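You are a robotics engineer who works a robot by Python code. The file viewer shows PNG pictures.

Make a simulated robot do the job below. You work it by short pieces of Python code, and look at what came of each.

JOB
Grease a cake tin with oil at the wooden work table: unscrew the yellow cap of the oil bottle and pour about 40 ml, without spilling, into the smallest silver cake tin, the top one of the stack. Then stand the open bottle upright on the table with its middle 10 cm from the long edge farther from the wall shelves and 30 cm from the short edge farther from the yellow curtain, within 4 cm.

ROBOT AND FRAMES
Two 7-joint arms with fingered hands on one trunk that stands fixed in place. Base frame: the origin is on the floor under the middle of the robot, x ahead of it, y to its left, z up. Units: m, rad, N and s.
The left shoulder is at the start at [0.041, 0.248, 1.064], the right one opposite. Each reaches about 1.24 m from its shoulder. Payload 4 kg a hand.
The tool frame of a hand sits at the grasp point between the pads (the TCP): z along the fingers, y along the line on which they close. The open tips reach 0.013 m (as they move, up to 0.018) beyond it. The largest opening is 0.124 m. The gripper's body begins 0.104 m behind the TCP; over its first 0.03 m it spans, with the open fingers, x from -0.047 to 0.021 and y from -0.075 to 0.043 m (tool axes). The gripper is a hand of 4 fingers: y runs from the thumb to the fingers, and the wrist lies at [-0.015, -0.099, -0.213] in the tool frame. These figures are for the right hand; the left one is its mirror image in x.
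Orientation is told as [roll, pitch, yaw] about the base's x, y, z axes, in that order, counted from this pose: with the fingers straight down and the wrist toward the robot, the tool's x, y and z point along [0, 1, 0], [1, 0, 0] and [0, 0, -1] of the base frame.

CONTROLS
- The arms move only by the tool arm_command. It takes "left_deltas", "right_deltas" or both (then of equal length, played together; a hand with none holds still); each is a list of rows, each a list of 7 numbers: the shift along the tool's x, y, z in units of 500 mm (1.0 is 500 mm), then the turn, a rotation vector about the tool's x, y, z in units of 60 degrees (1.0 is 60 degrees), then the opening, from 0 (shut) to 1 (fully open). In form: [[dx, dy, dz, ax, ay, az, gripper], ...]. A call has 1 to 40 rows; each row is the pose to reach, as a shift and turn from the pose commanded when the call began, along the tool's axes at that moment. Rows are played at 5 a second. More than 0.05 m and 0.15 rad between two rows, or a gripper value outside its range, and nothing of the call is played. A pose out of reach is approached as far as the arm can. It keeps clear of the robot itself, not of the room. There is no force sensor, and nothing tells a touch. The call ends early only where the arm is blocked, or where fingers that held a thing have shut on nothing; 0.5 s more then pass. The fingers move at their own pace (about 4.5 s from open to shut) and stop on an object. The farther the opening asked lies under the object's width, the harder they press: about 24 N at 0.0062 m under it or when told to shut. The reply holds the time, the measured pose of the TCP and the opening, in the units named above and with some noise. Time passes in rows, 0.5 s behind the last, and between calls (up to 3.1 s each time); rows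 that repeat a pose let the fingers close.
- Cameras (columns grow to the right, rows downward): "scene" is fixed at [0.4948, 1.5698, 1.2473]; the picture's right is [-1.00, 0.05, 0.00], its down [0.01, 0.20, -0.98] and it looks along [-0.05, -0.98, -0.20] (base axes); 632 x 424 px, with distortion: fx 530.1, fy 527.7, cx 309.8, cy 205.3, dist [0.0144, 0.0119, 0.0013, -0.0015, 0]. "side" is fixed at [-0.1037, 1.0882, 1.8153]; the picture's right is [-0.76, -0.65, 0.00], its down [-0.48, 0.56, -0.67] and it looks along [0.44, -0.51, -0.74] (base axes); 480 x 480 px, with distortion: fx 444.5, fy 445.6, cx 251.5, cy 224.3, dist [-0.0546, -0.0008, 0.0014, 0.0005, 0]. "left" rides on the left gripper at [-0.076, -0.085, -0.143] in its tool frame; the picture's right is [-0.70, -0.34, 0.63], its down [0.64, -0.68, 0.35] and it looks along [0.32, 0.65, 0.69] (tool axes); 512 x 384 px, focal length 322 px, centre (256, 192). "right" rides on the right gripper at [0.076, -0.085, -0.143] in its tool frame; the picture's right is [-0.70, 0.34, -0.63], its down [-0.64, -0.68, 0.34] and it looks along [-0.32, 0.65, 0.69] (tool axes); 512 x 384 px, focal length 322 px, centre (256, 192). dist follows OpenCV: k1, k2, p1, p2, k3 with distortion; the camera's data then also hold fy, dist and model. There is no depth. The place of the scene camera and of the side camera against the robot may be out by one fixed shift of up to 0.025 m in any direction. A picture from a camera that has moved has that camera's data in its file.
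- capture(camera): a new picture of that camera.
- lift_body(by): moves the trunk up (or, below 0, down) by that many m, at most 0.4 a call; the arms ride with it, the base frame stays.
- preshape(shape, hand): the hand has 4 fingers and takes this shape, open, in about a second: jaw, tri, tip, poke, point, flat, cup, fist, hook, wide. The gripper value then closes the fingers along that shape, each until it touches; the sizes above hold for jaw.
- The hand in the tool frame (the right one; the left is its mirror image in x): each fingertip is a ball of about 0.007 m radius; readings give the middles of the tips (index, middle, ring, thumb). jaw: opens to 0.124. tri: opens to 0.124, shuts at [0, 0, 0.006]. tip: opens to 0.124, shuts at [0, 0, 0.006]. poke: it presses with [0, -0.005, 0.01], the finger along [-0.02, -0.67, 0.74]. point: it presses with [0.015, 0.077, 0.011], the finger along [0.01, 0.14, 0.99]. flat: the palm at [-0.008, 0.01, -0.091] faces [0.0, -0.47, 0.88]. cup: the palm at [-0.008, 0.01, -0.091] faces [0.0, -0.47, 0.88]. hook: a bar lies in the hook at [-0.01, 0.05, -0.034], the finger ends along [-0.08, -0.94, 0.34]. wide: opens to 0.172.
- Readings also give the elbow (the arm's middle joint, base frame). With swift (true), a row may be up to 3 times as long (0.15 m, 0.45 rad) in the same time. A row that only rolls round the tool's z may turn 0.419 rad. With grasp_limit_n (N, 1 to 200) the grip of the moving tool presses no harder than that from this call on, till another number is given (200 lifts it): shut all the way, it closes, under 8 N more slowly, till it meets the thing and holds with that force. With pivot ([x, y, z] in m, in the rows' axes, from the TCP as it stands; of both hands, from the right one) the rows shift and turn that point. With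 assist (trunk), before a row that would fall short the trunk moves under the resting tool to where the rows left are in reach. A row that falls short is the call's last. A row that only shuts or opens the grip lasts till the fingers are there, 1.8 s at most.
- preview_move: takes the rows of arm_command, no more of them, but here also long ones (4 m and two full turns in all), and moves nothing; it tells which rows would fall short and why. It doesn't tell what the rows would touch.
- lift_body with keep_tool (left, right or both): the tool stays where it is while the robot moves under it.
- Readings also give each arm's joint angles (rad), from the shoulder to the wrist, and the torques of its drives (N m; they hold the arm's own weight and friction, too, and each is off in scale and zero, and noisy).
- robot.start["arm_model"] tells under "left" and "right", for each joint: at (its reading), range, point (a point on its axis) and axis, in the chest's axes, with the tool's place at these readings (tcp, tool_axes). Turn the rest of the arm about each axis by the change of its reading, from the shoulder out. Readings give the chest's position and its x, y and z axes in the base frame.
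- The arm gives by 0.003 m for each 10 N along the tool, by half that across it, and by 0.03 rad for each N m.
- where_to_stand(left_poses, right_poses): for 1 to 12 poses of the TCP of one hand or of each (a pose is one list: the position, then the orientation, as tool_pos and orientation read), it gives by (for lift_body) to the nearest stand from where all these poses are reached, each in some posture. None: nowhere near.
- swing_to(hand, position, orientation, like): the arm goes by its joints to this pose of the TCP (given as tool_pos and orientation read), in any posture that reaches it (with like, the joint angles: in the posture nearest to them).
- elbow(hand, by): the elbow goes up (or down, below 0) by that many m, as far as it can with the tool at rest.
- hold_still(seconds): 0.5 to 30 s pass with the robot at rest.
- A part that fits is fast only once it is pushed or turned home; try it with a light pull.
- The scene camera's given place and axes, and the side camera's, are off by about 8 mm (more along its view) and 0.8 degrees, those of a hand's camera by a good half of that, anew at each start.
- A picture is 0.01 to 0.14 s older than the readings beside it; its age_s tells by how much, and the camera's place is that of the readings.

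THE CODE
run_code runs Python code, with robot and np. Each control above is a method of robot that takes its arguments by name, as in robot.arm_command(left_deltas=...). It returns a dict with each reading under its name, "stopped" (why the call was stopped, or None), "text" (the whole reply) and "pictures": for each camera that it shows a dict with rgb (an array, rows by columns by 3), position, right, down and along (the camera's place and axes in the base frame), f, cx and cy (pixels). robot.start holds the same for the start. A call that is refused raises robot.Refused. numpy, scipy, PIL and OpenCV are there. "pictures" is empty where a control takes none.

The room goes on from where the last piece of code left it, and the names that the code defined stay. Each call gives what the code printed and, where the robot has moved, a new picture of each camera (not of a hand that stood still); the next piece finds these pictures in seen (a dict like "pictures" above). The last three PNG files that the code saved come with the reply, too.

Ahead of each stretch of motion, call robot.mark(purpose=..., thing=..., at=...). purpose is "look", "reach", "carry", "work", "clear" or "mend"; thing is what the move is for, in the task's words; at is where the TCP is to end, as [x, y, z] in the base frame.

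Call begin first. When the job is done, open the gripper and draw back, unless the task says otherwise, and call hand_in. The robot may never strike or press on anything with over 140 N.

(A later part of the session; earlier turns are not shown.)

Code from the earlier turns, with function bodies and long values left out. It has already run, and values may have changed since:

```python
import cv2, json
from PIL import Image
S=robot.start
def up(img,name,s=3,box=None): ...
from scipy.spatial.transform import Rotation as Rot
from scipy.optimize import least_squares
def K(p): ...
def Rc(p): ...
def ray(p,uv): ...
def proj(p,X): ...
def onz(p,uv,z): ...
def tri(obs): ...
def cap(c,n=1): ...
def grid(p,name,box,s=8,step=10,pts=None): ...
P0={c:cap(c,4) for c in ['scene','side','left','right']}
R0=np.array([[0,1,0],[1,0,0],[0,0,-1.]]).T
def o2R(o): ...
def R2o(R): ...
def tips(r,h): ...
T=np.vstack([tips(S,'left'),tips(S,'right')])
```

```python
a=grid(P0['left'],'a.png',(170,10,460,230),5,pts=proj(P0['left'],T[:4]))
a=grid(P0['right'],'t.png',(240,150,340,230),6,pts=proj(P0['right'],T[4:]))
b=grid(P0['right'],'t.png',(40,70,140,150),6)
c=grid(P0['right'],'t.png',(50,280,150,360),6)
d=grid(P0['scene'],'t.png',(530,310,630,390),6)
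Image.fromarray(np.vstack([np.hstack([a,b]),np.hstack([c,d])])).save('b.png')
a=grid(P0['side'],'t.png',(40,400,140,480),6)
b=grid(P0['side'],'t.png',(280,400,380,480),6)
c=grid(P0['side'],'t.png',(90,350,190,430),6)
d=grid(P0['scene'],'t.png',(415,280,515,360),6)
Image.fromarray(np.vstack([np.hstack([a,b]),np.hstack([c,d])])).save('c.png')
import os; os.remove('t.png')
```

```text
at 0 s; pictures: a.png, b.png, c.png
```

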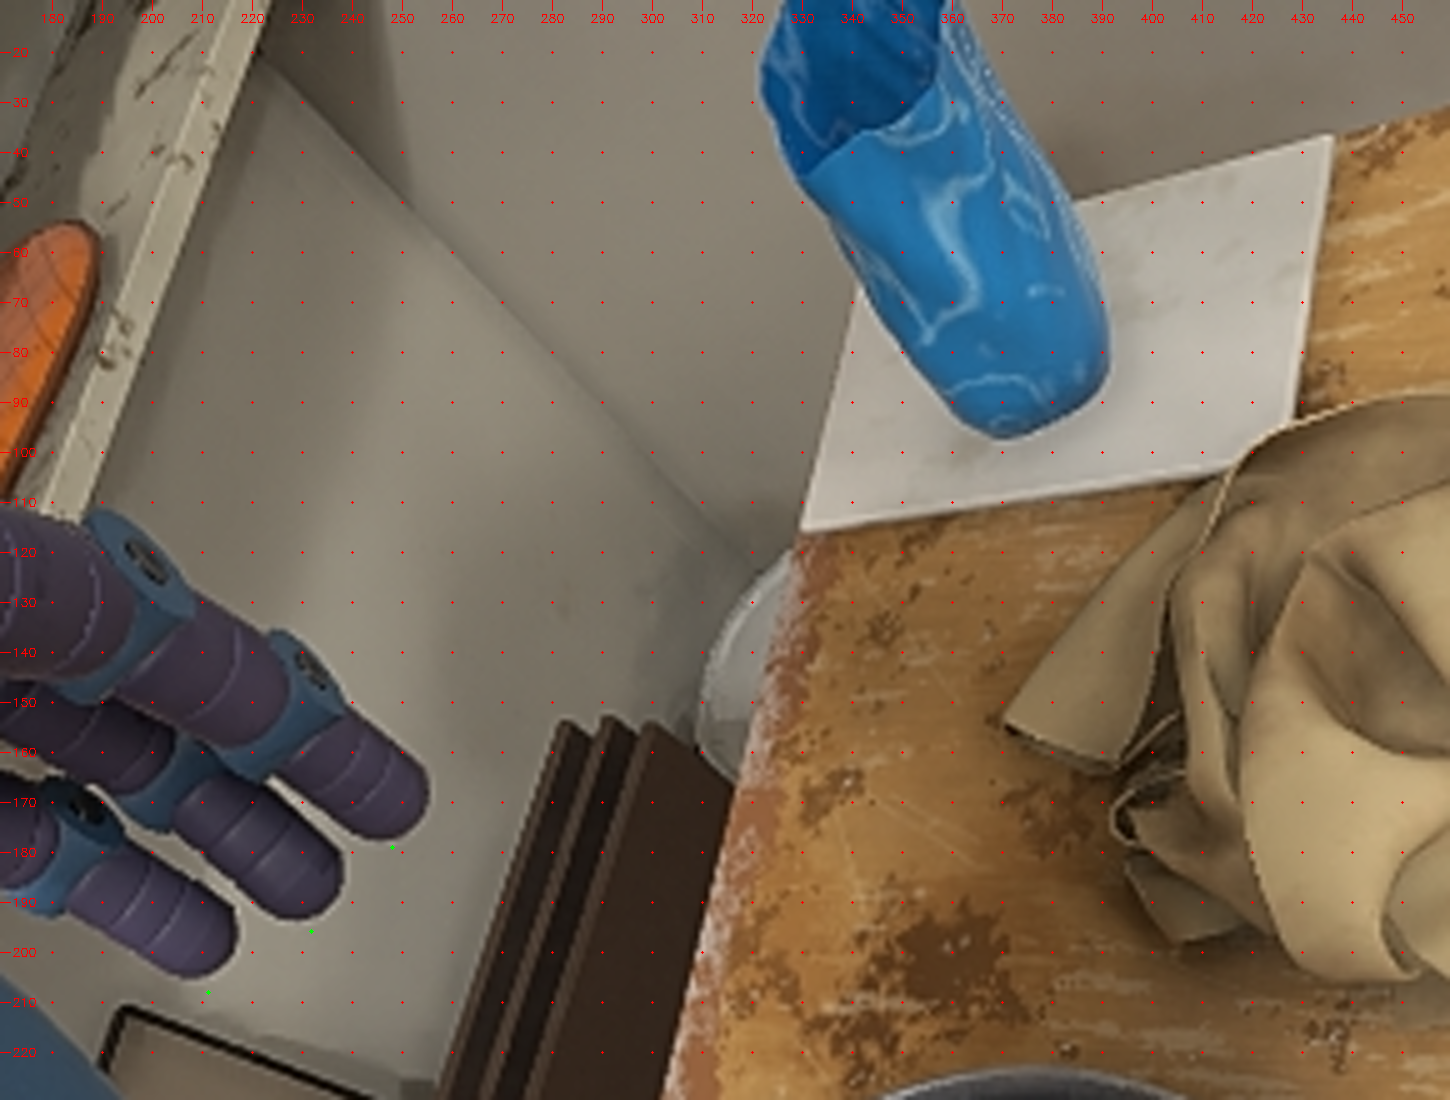

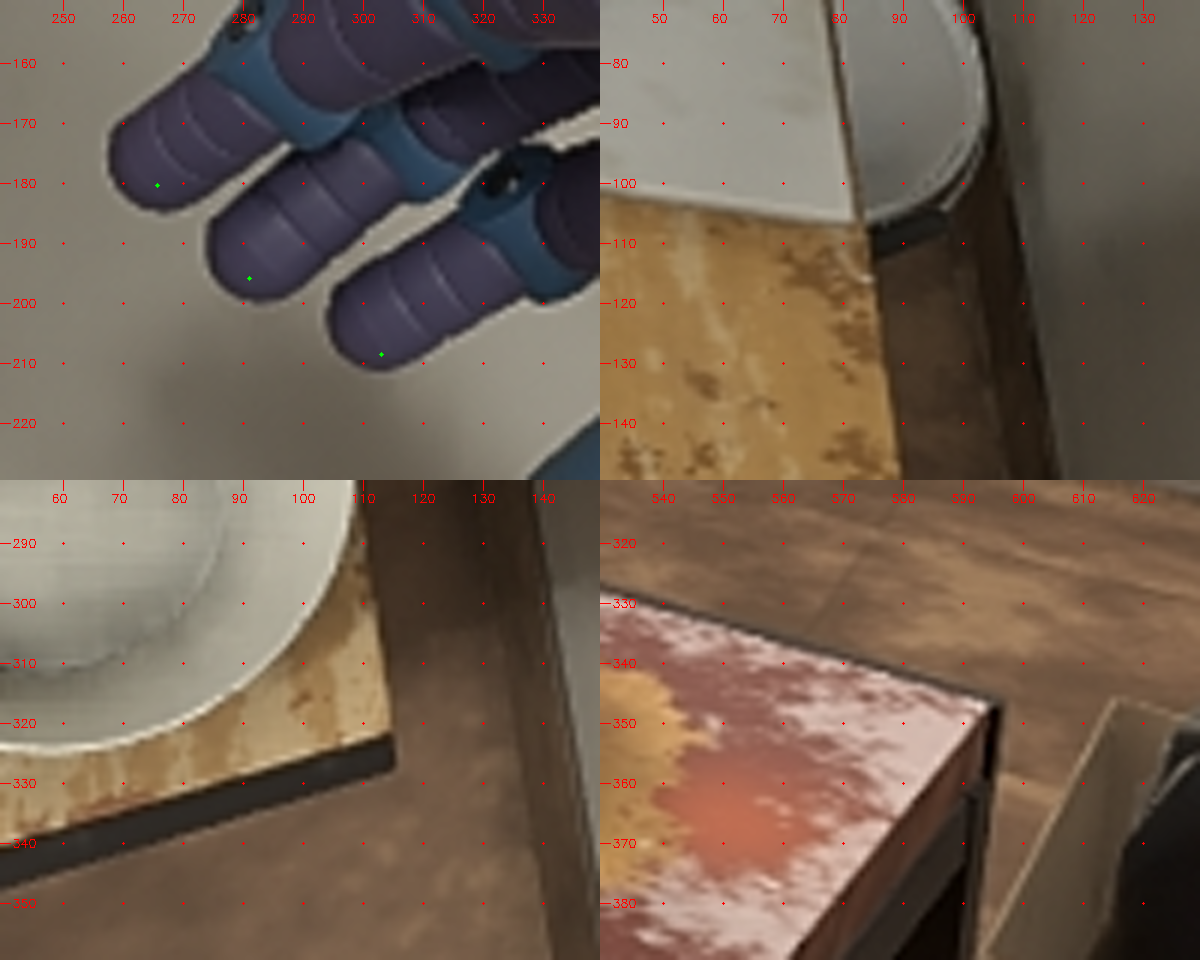

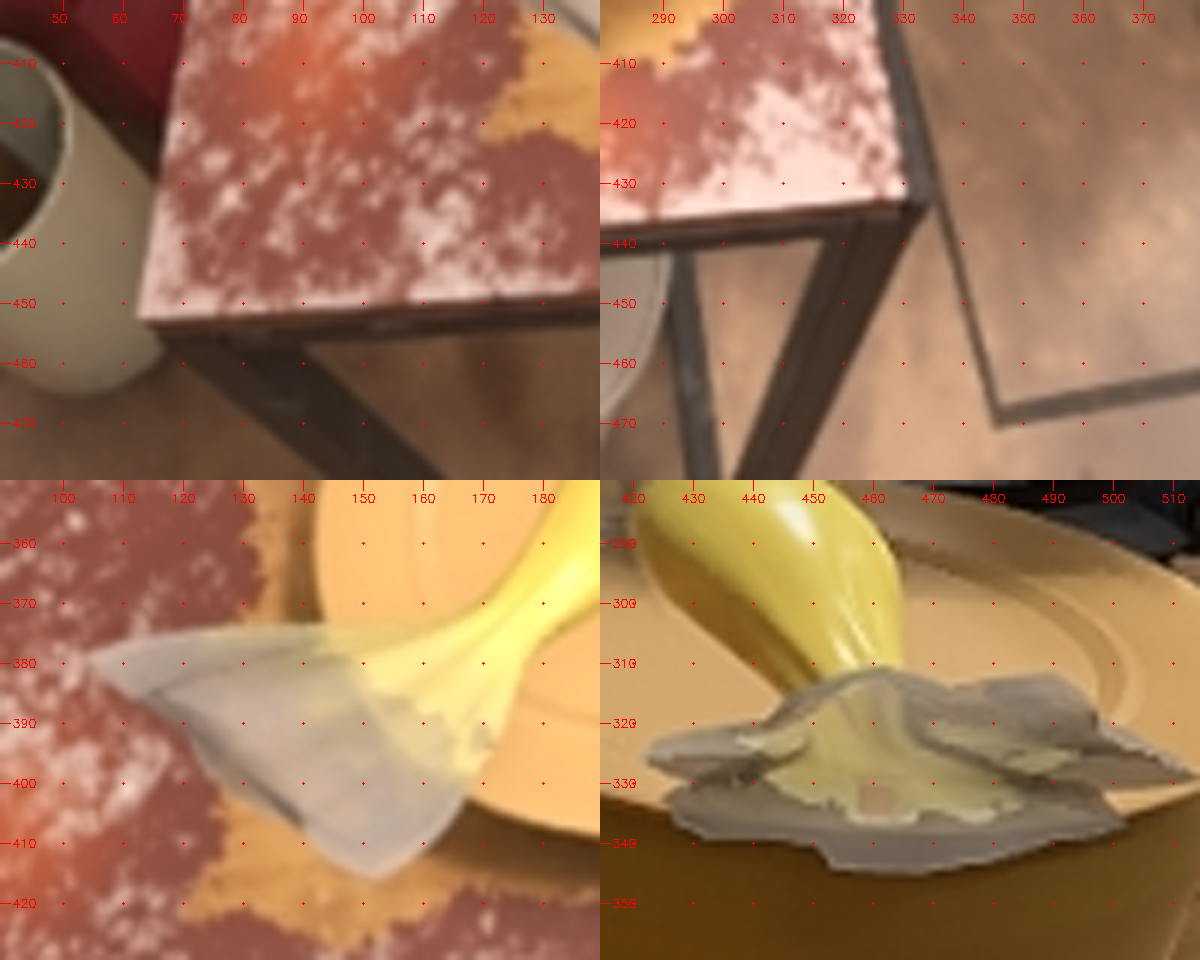

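```python
CAMS=['scene','side','left','right']
def corr(p,c,x):
    # x: dict cam->(6,), 'shift'
    q=dict(p); R=Rc(p); 
    U,_,Vt=np.linalg.svd(R); R=U@Vt
    R2=Rot.from_rotvec(x[c][:3]).as_matrix()@R
    q['right'],q['down'],q['along']=R2
    q['position']=np.array(p['position'])+R.T@x[c][3:]+(x['shift'] if c in('scene','side') else 0)
    return q
KN=[] # known pts: (pic,cam,X,uv,sigma)
def kn(p,c,X,uv,s=1.0): KN.append((p,c,np.array(X),np.array(uv,float),s))
kn(P0['scene'],'scene',T[3],(307.7,112.8),1); kn(P0['scene'],'scene',T[7],(253,108.3),1)
kn(P0['scene'],'scene',T[4],(199,109.5),1); kn(P0['scene'],'scene',T[1],(225.5,115),1.5)
for i,uv in zip([0,1,2,4,5,6,7],[(148.8,135.2),(142.8,138.6),(136.3,140.8),(255,38.8),(258.7,36.8),(262.5,33),(296.3,52)]): kn(P0['side'],'side',T[i],uv,1)
for i,uv in zip([0,1,2],[(246.5,168.5),(229,184),(208,196)]): kn(P0['left'],'left',T[i],uv,2)
for i,uv in zip([4,5,6],[(266.5,176),(283,191),(303,202.5)]): kn(P0['right'],'right',T[i],uv,2)
FP={
'cap':[(P0['scene'],'scene',(267.7,154)),(P0['side'],'side',(265.1,119))],
'b1':[(P0['scene'],'scene',(50,309.5)),(P0['side'],'side',(112.5,177)),(P0['left'],'left',(329.8,115.3))],
'b2':[(P0['scene'],'scene',(107.3,269.6)),(P0['side'],'side',(173.6,145.8)),(P0['left'],'left',(436,36.5)),(P0['right'],'right',(83,106.5))],
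'b3':[(P0['scene'],'scene',(21,292.3)),(P0['side'],'side',(118,149))],
'bag':[(P0['scene'],'scene',(422,326)),(P0['side'],'side',(104,380))],
}
# table corners: A near-robot/wall, B near-robot/curtain, C far/curtain, D far/wall
TC=[('A',P0['right'],'right',(114.8,321.5)),('A',P0['side'],'side',(277.8,141.8)),('B',P0['scene'],'scene',(594,347.3)),('B',P0['side'],'side',(330.5,432.5)),('C',P0['side'],'side',(62.3,452.5)),('D',P0['scene'],'scene',(18,295.3))]
TE=[('AB',P0['right'],'right',(50,341)),('AB',P0['scene'],'scene',(300,262.8)),('AB',P0['scene'],'scene',(245,247.3)),('AD',P0['right'],'right',(90,148)),('AD',P0['left'],'left',(459,30.5)),('AD',P0['scene'],'scene',(150,261)),('CD',P0['left'],'left',(303,225)),('CD',P0['left'],'left',(328.3,120))]
def corners(t):
    ax,ay,z,th,L,W=t; e=np.array([np.cos(th),np.sin(th),0]); n=np.array([np.sin(th),-np.cos(th),0]); A=np.array([ax,ay,z])
    return dict(A=A,B=A+L*e,C=A+L*e+W*n,D=A+W*n)
def unpack(v):
    x={c:v[6*i:6*i+6] for i,c in enumerate(CAMS)}; x['shift']=v[24:27]; t=v[27:33]
    pts={k:v[33+3*i:36+3*i] for i,k in enumerate(FP)}
    return x,t,pts
def res(v):
    x,t,pts=unpack(v); r=[]
    for c in CAMS:
        k=1 if c in('scene','side') else .55
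        r+=list(x[c][:3]/(np.radians(.6)*k))+list(x[c][3:]/(np.array([.006,.006,.01])*k))
    r+=list(x['shift']/.012)
    for p,c,X,uv,s in KN: r+=list((proj(corr(p,c,x),X)[0]-uv)/s)
    for k,ob in FP.items():
        for p,c,uv in ob: r+=list((proj(corr(p,c,x),pts[k])[0]-uv)/.7)
    C=corners(t)
    for k,p,c,uv in TC: r+=list((proj(corr(p,c,x),C[k])[0]-uv)/.7)
    for k,p,c,uv in TE:
        o,d=ray(corr(p,c,x),uv); n=np.cross(C[k[0]]-o,C[k[1]]-o); n/=np.linalg.norm(n); r.append(n@d*p['f']/.7)
    return np.array(r)
def BA():
    global XC,TT,PTS
    v=np.zeros(33+3*len(FP)); v[27:33]=[.62,.05,.78,2.2,1.0,.55]
    for i,(k,ob) in enumerate(FP.items()): v[33+3*i:36+3*i]=tri([(p,uv) for p,c,uv in ob])[0]
    s=least_squares(res,v,x_scale=.01); XC,TT,PTS=unpack(s.x)
    sd=np.sqrt(np.diag(np.linalg.inv(s.jac.T@s.jac)))
    print('cost',s.cost,len(s.fun)-len(v)); print(np.round(s.fun,1)); print(XC); print(TT,corners(TT)); print(PTS); print('sd',unpack(sd)[1:])
np.set_printoptions(precision=4,suppress=True,linewidth=170)
BA()
def C_(p,c): return corr(p,c,XC)
```

```text
cost 14.210131773422036 59
[ 0.4 -0.6  0.5  0.8 -0.1  0.2  1.  -0.1 -0.1 -0.3 -0.4  0.8 -0.3 -0.1  1.5  0.5  2.3 -0.6  0.5  0.5  0.4 -0.2  0.9 -1.4 -0.5 -0.8  0.  -0.7 -0.4 -0.5 -0.7  0.5 -0.4
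  0.3 -0.1  0.4 -0.2  0.4  0.6  0.   0.3  0.3 -0.1  0.2  0.1  0.2 -0.1 -0.5 -0.7 -0.4  0.2  0.3  0.8  0.6  0.7  0.3 -0.1 -0.5 -0.1  0.1  0.3  0.2  0.2 -0.2 -0.3 -0.
  0.1  0.5 -0.2 -0.3  0.1  0.4  0.7  0.   0.5 -0.1 -0.9 -0.1 -0.3 -0.2 -0.2  0.3  0.4  0.3  0.2 -0.2 -0.6  0.3  0.6 -1.  -0.2 -0.2 -0.3  0.1  0.1 -0.4  0.3  0.2 -0.7
 -0.1 -0.5 -0.4  0.1  0.3  0.4 -0.3  0.3]
{'scene': array([ 0.004 , -0.0059,  0.005 ,  0.0049, -0.0009,  0.002 ]), 'side': array([ 0.011 , -0.001 , -0.0016, -0.0016, -0.0022,  0.0079]), 'left': array([-0.002 , -0.0003,  0.0088,  0.0017,  0.0076, -0.0031]), 'right': array([ 0.0028,  0.003 ,  0.0025, -0.0006,  0.003 , -0.0079]), 'shift': array([-0.0056, -0.0091,  0.0003])}
[0.6371 0.0707 0.8341 2.3564 0.9669 0.5563] {'A': array([0.6371, 0.0707, 0.8341]), 'B': array([-0.0468,  0.7543,  0.8341]), 'C': array([0.3465, 1.1477, 0.8341]), 'D': array([1.0304, 0.4642, 0.8341])}
{'cap': array([0.5092, 0.3035, 1.1142]), 'b1': array([0.9258, 0.5619, 0.8395]), 'b2': array([0.8895, 0.3281, 0.8402]), 'b3': array([1.0251, 0.4626, 0.8393]), 'bag': array([0.3229, 1.0067, 0.9935])}
sd (array([0.0023, 0.0023, 0.0022, 0.003 , 0.0042, 0.0028]), {'cap': array([0.0018, 0.0034, 0.002 ]), 'b1': array([0.0026, 0.0022, 0.0026]), 'b2': array([0.0025, 0.0025, 0.0026]), 'b3': array([0.0036, 0.0042, 0.0032]), 'bag': array([0.0021, 0.0028, 0.0022])})
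at 0 s; pictures: none, as the robot has not moved
```

```python
Q0={c:C_(P0[c],c) for c in CAMS}
ZT=TT[2]
grid(P0['scene'],'a.png',(165,265,320,370),8)
grid(P0['left'],'b.png',(290,210,480,384),6)
grid(P0['side'],'c.png',(105,205,215,300),9)
```

```text
at 0 s; pictures: a.png, b.png, c.png
```

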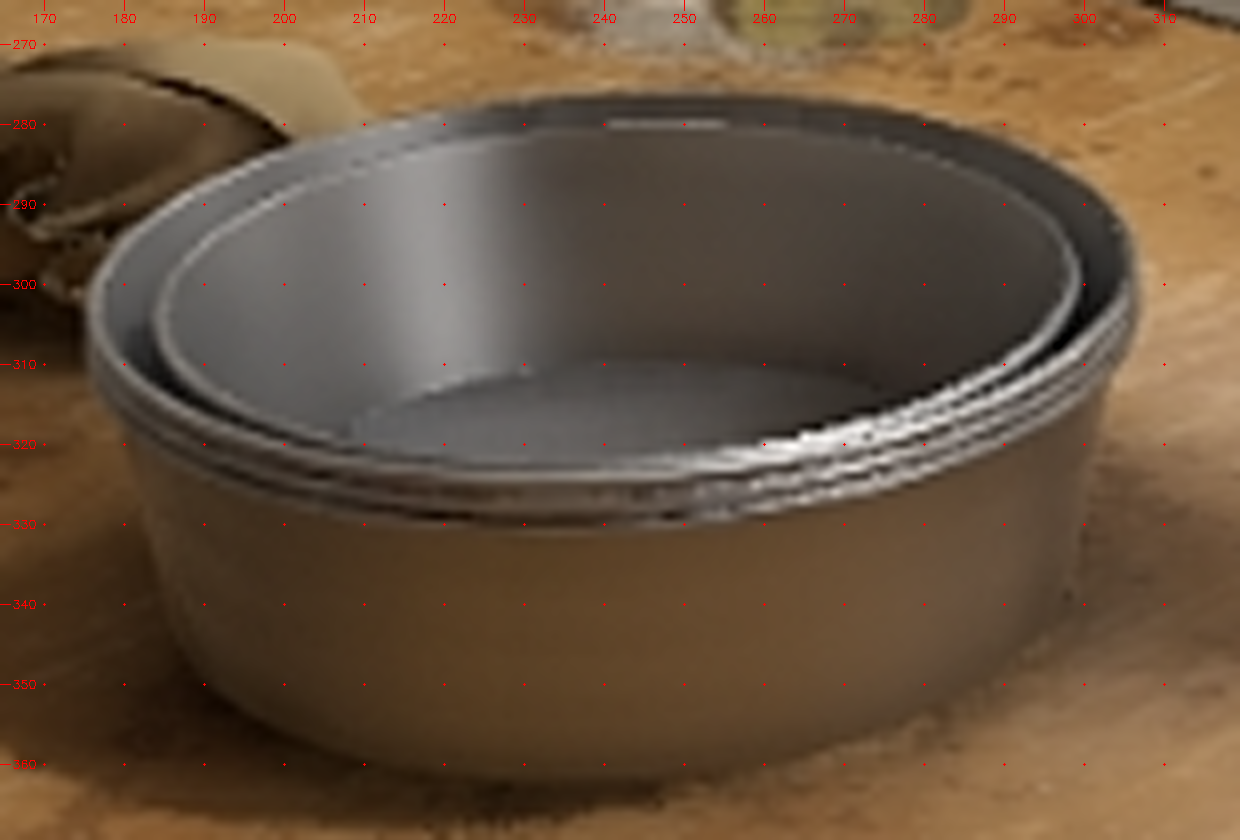

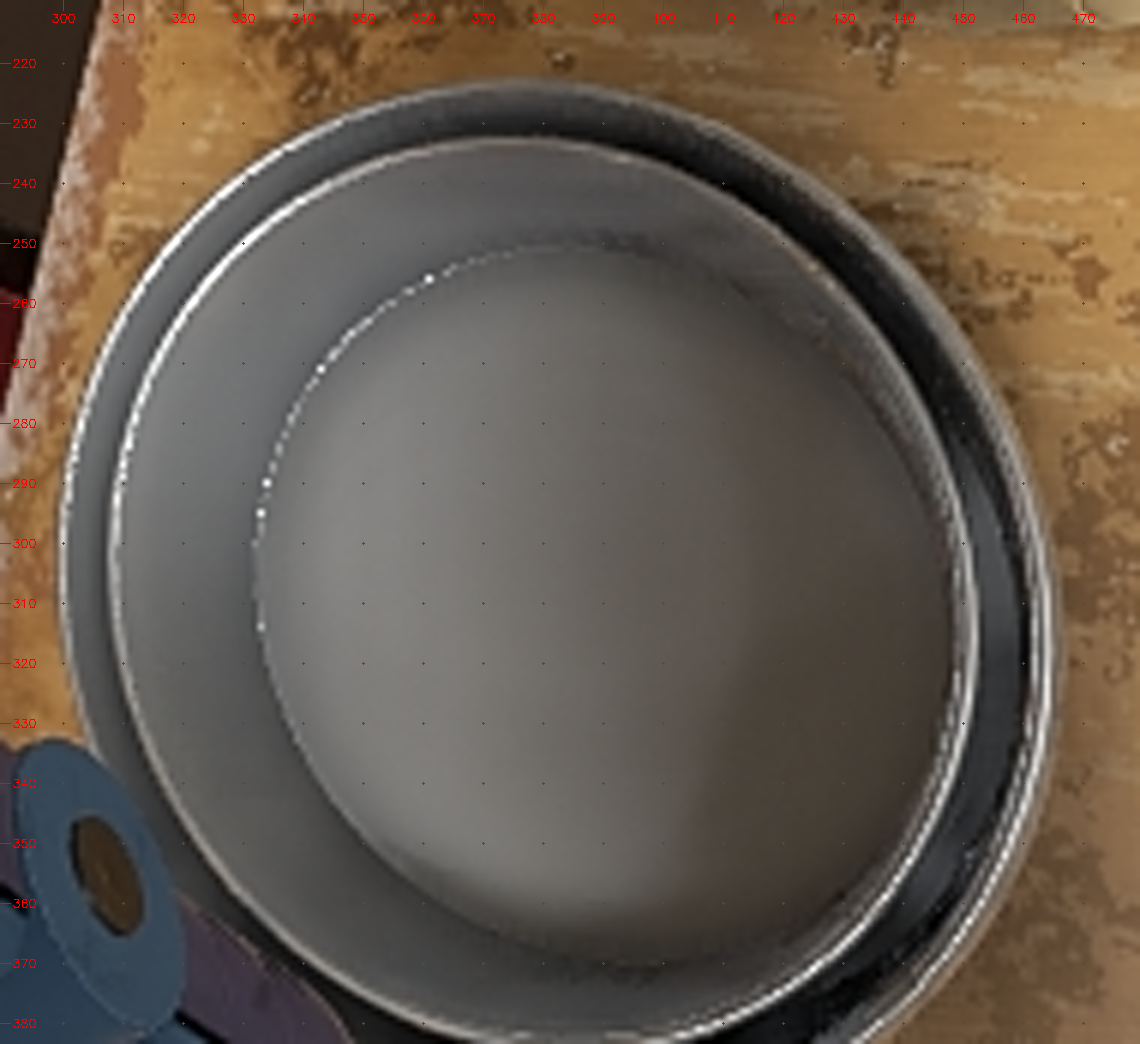

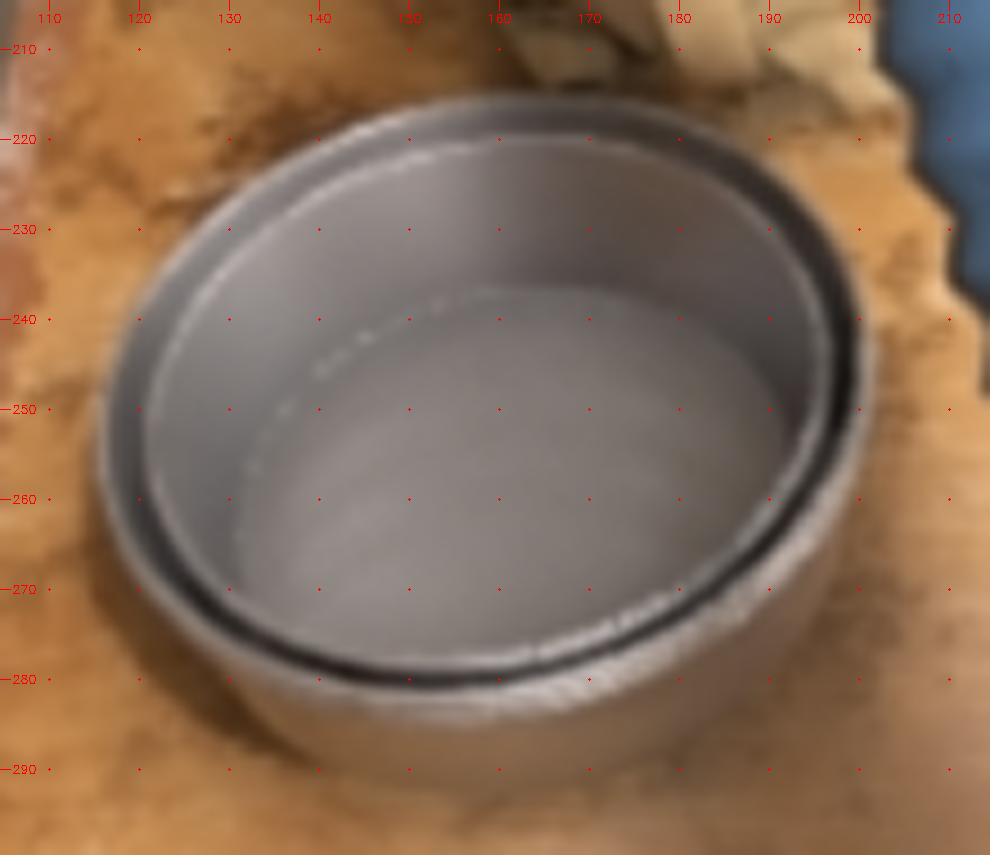

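```python
def fitcirc(obs,x0):
    def f(v):
        r=[]
        for p,uvs in obs:
            a=np.linspace(0,2*np.pi,1500); c=proj(p,np.c_[v[0]+v[3]*np.cos(a),v[1]+v[3]*np.sin(a),v[2]+0*a])
            for uv in uvs:
                i=np.argmin(np.linalg.norm(c[:-1]-uv,axis=1)); t=c[i+1]-c[i]; t/=np.linalg.norm(t); d=uv-c[i]; r.append(t[0]*d[1]-t[1]*d[0])
        return np.array(r)
    s=least_squares(f,x0,x_scale=.01); return s.x,np.round(s.fun,1)
print('inner rim',fitcirc([(Q0['scene'],[(184.5,304),(200,289.3),(247,280),(299,299),(290,288),(192,315)]),(Q0['left'],[(308.6,300),(330,249.7),(378,233.3),(420,249.3),(451,312),(430,368.5),(386,383),(330,359)]),(Q0['side'],[(121.3,253),(140,225.5),(165,219.7),(196,245),(180,269.7),(152,278)])],[.6,.7,.9,.1]))
print('outer rim',fitcirc([(Q0['scene'],[(176.3,304),(200,284),(250,276.5),(306,299),(230,324)]),(Q0['left'],[(300,298),(330,239),(378,223),(462,315),(440,375.5)]),(Q0['side'],[(116,253),(165,215),(200.5,244),(150,282)])],[.6,.7,.9,.1]))
print('floor',fitcirc([(Q0['scene'],[(245,309.7),(220,313),(270,312)]),(Q0['left'],[(333,295),(343,271),(361,256),(333,314),(350,349),(415,259),(385,250.5)]),(Q0['side'],[(145,242),(136,250),(165,236.3),(185,243),(191.5,253)])],[.6,.7,.85,.1]))
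print('plate',fitcirc([(Q0['scene'],[(366,300),(528.5,316),(420,277)]),(Q0['side'],[(142.3,360),(253.5,352),(200,304.5),(195,408.5)])],[.25,.85,.97,.11]))
print('bowl',fitcirc([(Q0['scene'],[(201.3,237.3),(240.6,236.3),(222,231.5),(220,241.7)]),(Q0['right'],[(17.5,290),(108.7,279),(68,242.8),(58,324.7)])],[.65,.15,.87,.05]))
print('cloth',[onz(Q0['left'],uv,ZT+.02) for uv in[(370,154),(490,211),(510,138),(460,90)]])
# label top contour
for z in(.965,.97,.975):
    print(z,[np.round(onz(Q0['side'],uv,z)[:2]-PTS['cap'][:2],4) for uv in[(249.3,161),(252,155),(256,151),(260,149.7),(268,150.8),(275,153),(278.3,157.5),(277,163),(273,168),(269,169),(260,167.3),(252,164.7)]])
print(proj(Q0['scene'],[[.5092,.3035,z] for z in np.arange(.834,1.12,.02)]))
```

```text
inner rim (array([0.5461, 0.687 , 0.9023, 0.0982]), array([ 0.5, -0.2,  0.2, -1.2, -0.4,  0.8, -0.4, -0.2, -0.8,  0. , -0.1,  2. , -0.4,  0.9, -0.4,  0.6,  0.3, -0.6, -1.8, -1.5]))
outer rim (array([0.5466, 0.6868, 0.906 , 0.1106]), array([ 0.7, -0.3, -0.4, -0.9, -0.2,  0.1, -0.6,  0.3, -0.7,  1.4, -0.4,  0.6, -0.6, -0.7]))
floor (array([0.5461, 0.6876, 0.8487, 0.0837]), array([-0.1,  0.3, -0.2, -0.2, -0.4, -0.4,  0. ,  0.3,  0.5, -0.1,  0.4,  0.2,  0.4, -0.2, -0.6]))
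plate (array([0.243 , 0.8392, 0.9523, 0.1141]), array([-0. ,  0.1, -0.1,  0.1,  0.1,  0. , -0.2]))
bowl (array([0.6387, 0.1639, 0.8762, 0.0519]), array([ 0.4, -0.2,  0.2,  0.1,  0.1, -0. , -0.3, -0. ]))
cloth [array([0.7699, 0.5551, 0.8541]), array([0.5724, 0.4917, 0.8541]), array([0.6389, 0.4041, 0.8541]), array([0.7537, 0.3873, 0.8541])]
0.965 [array([0.0345, 0.0245]), array([ 0.046, -0.001]), array([ 0.0489, -0.0227]), array([ 0.0437, -0.0351]), array([ 0.0224, -0.0466]), array([ 0.0003, -0.0522]), array([-0.0198, -0.0425]), array([-0.032 , -0.0208]), array([-0.0368,  0.0036]), array([-0.0308,  0.0143]), array([-0.0067,  0.0254]), array([0.018 , 0.0317])]
0.97 [array([0.0307, 0.0289]), array([0.0421, 0.0035]), array([ 0.045, -0.018]), array([ 0.0399, -0.0303]), array([ 0.0187, -0.0418]), array([-0.0033, -0.0473]), array([-0.0233, -0.0377]), array([-0.0355, -0.0162]), array([-0.0402,  0.0081]), array([-0.0342,  0.0188]), array([-0.0102,  0.0298]), array([0.0143, 0.0361])]
0.975 [array([0.0269, 0.0333]), array([0.0382, 0.0081]), array([ 0.0411, -0.0133]), array([ 0.036 , -0.0256]), array([ 0.0149, -0.0369]), array([-0.007 , -0.0425]), array([-0.0268, -0.0329]), array([-0.0389, -0.0115]), array([-0.0436,  0.0127]), array([-0.0377,  0.0233]), array([-0.0138,  0.0342]), array([0.0106, 0.0405])]
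[[268.915  267.0004]
 [268.8441 259.2574]
 [268.7721 251.4684]
 [268.6991 243.6328]
 [268.625  235.7501]
 [268.5498 227.8196]
 [268.4735 219.8408]
 [268.3962 211.8131]
 [268.3176 203.7359]
 [268.238  195.6084]
 [268.1571 187.4302]
 [268.0751 179.2005]
 [267.9918 170.9186]
 [267.9073 162.584 ]
 [267.8216 154.1958]]
at 0 s; pictures: none, as the robot has not moved
```

```python
CN=corners(TT); E=np.array([np.cos(TT[3]),np.sin(TT[3]),0]); N=np.array([np.sin(TT[3]),-np.cos(TT[3]),0])
def en(X): X=np.array(X)-CN['A']; return np.array([X@E,X@N,X[2]+ZT])
for uv in[(298,223),(372,219)]: print('wall floor',en(onz(Q0['side'],uv,0)))
for uv in[(143,380),(112,170)]: print('wall floor',en(onz(Q0['right'],uv,0)))
print('shelf', tri([(Q0['side'],(25,68)),(Q0['left'],(226,0))]))
AM=S['arm_model']
def chest(r): return np.array(r['chest position']),np.array(r['chest axes']).T
def fk(h,q,ch):
    m=AM[h]; R=np.eye(3); t=np.zeros(3); pts=[]; axs=[]
    for i in range(7):
        p=np.array(m['point'][i]); a=np.array(m['axis'][i]); a=a/np.linalg.norm(a)
        pts.append(R@p+t); axs.append(R@a)
        Ri=Rot.from_rotvec(a*(q[i]-m['at'][i])).as_matrix()
        t=t+R@(p-Ri@p); R=R@Ri
    c,Rc_=ch
    return c+Rc_@(R@np.array(m['tcp'])+t), Rc_@R@np.array(m['tool_axes']).T, c+np.array(pts)@Rc_.T, np.array(axs)@Rc_.T
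CH=chest(S)
for h in('left','right'): print(fk(h,S[h+'_joint angles'],CH)[:3])
def rows_to(p0,R0_,poses):
    out=[]
    for p,R,g in poses:
        out.append(list(R0_.T@(np.array(p)-p0)/.5)+list(Rot.from_matrix(R0_.T@R).as_rotvec()/np.radians(60))+[g])
    return [[float(x) for x in r] for r in out]
def Rside(a,tilt=0):
    a=np.radians(a); z=np.array([np.cos(a),np.sin(a),0]); x=np.array([0,0,1.]); y=np.cross(z,x)
    return np.c_[x,y,z]@Rot.from_euler('z',tilt,degrees=True).as_matrix()
def Rdown(a): return o2R([0,0,np.radians(a)])
pr=np.array(S['right_tool_pos']); Rr=o2R(S['right_orientation']); pl=np.array(S['left_tool_pos']); Rl=o2R(S['left_orientation'])
r=robot.preview_move(right_deltas=rows_to(pr,Rr,[([.53,.18,.95],Rside(99),1),([.509,.3035,.95],Rside(99),1),([.38,.59,1.0],Rside(120,45),1),([.38,.59,.97],Rside(120,90),1)]))
print(r)
```

```text
wall floor [-0.3439 -0.1905 -0.    ]
wall floor [-0.3414 -0.6017 -0.    ]
wall floor [-0.3318 -0.2602  0.    ]
wall floor [-0.3409  0.6027  0.    ]
shelf (array([1.3403, 0.5501, 1.0365]), [0.032778897787114625, 0.032778897787114486])
(array([0.4977, 0.6298, 1.2307]), array([[ 0.0005,  0.9999,  0.0043],
       [ 1.    , -0.0005,  0.003 ],
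       [ 0.0029,  0.0043, -1.    ]]), array([[0.0402, 0.1639, 1.0639],
       [0.0403, 0.2492, 1.0639],
       [0.0378, 0.4048, 1.0746],
       [0.0584, 0.7666, 1.1248],
       [0.1718, 0.7509, 1.2335],
       [0.3977, 0.6442, 1.4436],
       [0.431 , 0.6443, 1.3998]]))
(array([0.6157, 0.1183, 1.2238]), array([[ 0.0013,  1.    ,  0.0033],
       [ 1.    , -0.0013,  0.0035],
       [ 0.0035,  0.0033, -1.    ]]), array([[ 0.0402, -0.1616,  1.0639],
       [ 0.0402, -0.2469,  1.0639],
       [ 0.1627, -0.2937,  1.1486],
       [ 0.4559, -0.3678,  1.3544],
       [ 0.4952, -0.2204,  1.395 ],
       [ 0.5159,  0.1027,  1.4366],
       [ 0.5492,  0.1029,  1.3928]]))
{'stopped': None, 'text': 'every row is in reach\nright fingertips at the last pose, as now bent (base frame): [[0.384, 0.597, 0.902], [0.369, 0.589, 0.902], [0.357, 0.576, 0.901], [0.379, 0.59, 1.04]]', 'every row is in reach': '', 'right fingertips at the last pose, as now bent (base frame)': [[0.384, 0.597, 0.902], [0.369, 0.589, 0.902], [0.357, 0.576, 0.901], [0.379, 0.59, 1.04]], 'pictures': {}}
at 0 s; pictures: scene, side
```

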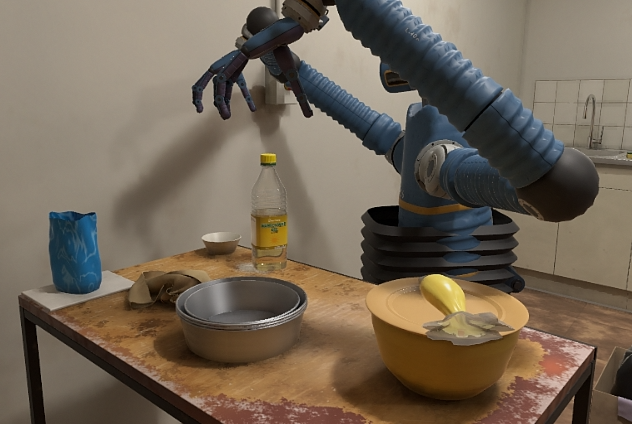

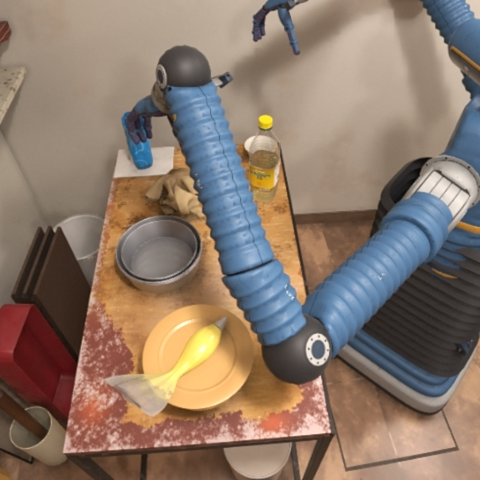

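```python
def one(p,uv,e):
    o,v=ray(p,uv); return o+v*(e-(o-CN['A'])@E)/(v@E)
for e in(-.345,-.32,-.30,-.28,-.26):
    print(e,[ (np.round(one(Q0['scene'],uv,e),3),np.round(en(one(Q0['scene'],uv,e))[1],3)) for uv in[(265,103),(276,103),(283.5,103),(287,87)]])
print(en(S['right_elbow']))
Pavg={c:cap(c,12) for c in['scene','side']}
grid(Pavg['scene'],'a.png',(230,0,340,120),8)
up(Pavg['scene']['rgb'],'b.png',10,(235,145,305,280))
up(Pavg['side']['rgb'],'c.png',12,(235,108,295,210))
```

```text
-0.345 [(array([ 0.534, -0.52 ,  1.224]), np.float64(-0.491)), (array([ 0.492, -0.562,  1.223]), np.float64(-0.55)), (array([ 0.463, -0.592,  1.223]), np.float64(-0.592)), (array([ 0.448, -0.606,  1.286]), np.float64(-0.612))]
-0.32 [(array([ 0.533, -0.486,  1.224]), np.float64(-0.467)), (array([ 0.492, -0.527,  1.224]), np.float64(-0.525)), (array([ 0.463, -0.556,  1.224]), np.float64(-0.566)), (array([ 0.449, -0.57 ,  1.285]), np.float64(-0.586))]
-0.3 [(array([ 0.533, -0.458,  1.224]), np.float64(-0.448)), (array([ 0.492, -0.499,  1.224]), np.float64(-0.505)), (array([ 0.463, -0.527,  1.224]), np.float64(-0.546)), (array([ 0.449, -0.541,  1.285]), np.float64(-0.566))]
-0.28 [(array([ 0.532, -0.43 ,  1.225]), np.float64(-0.429)), (array([ 0.492, -0.471,  1.224]), np.float64(-0.485)), (array([ 0.464, -0.499,  1.224]), np.float64(-0.525)), (array([ 0.45 , -0.513,  1.284]), np.float64(-0.545))]
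-0.26 [(array([ 0.531, -0.403,  1.225]), np.float64(-0.41)), (array([ 0.492, -0.442,  1.225]), np.float64(-0.466)), (array([ 0.464, -0.47 ,  1.225]), np.float64(-0.505)), (array([ 0.45 , -0.484,  1.284]), np.float64(-0.524))]
[-0.185  -0.4393  1.3533]
at 0 s; pictures: a.png, b.png, c.png
```

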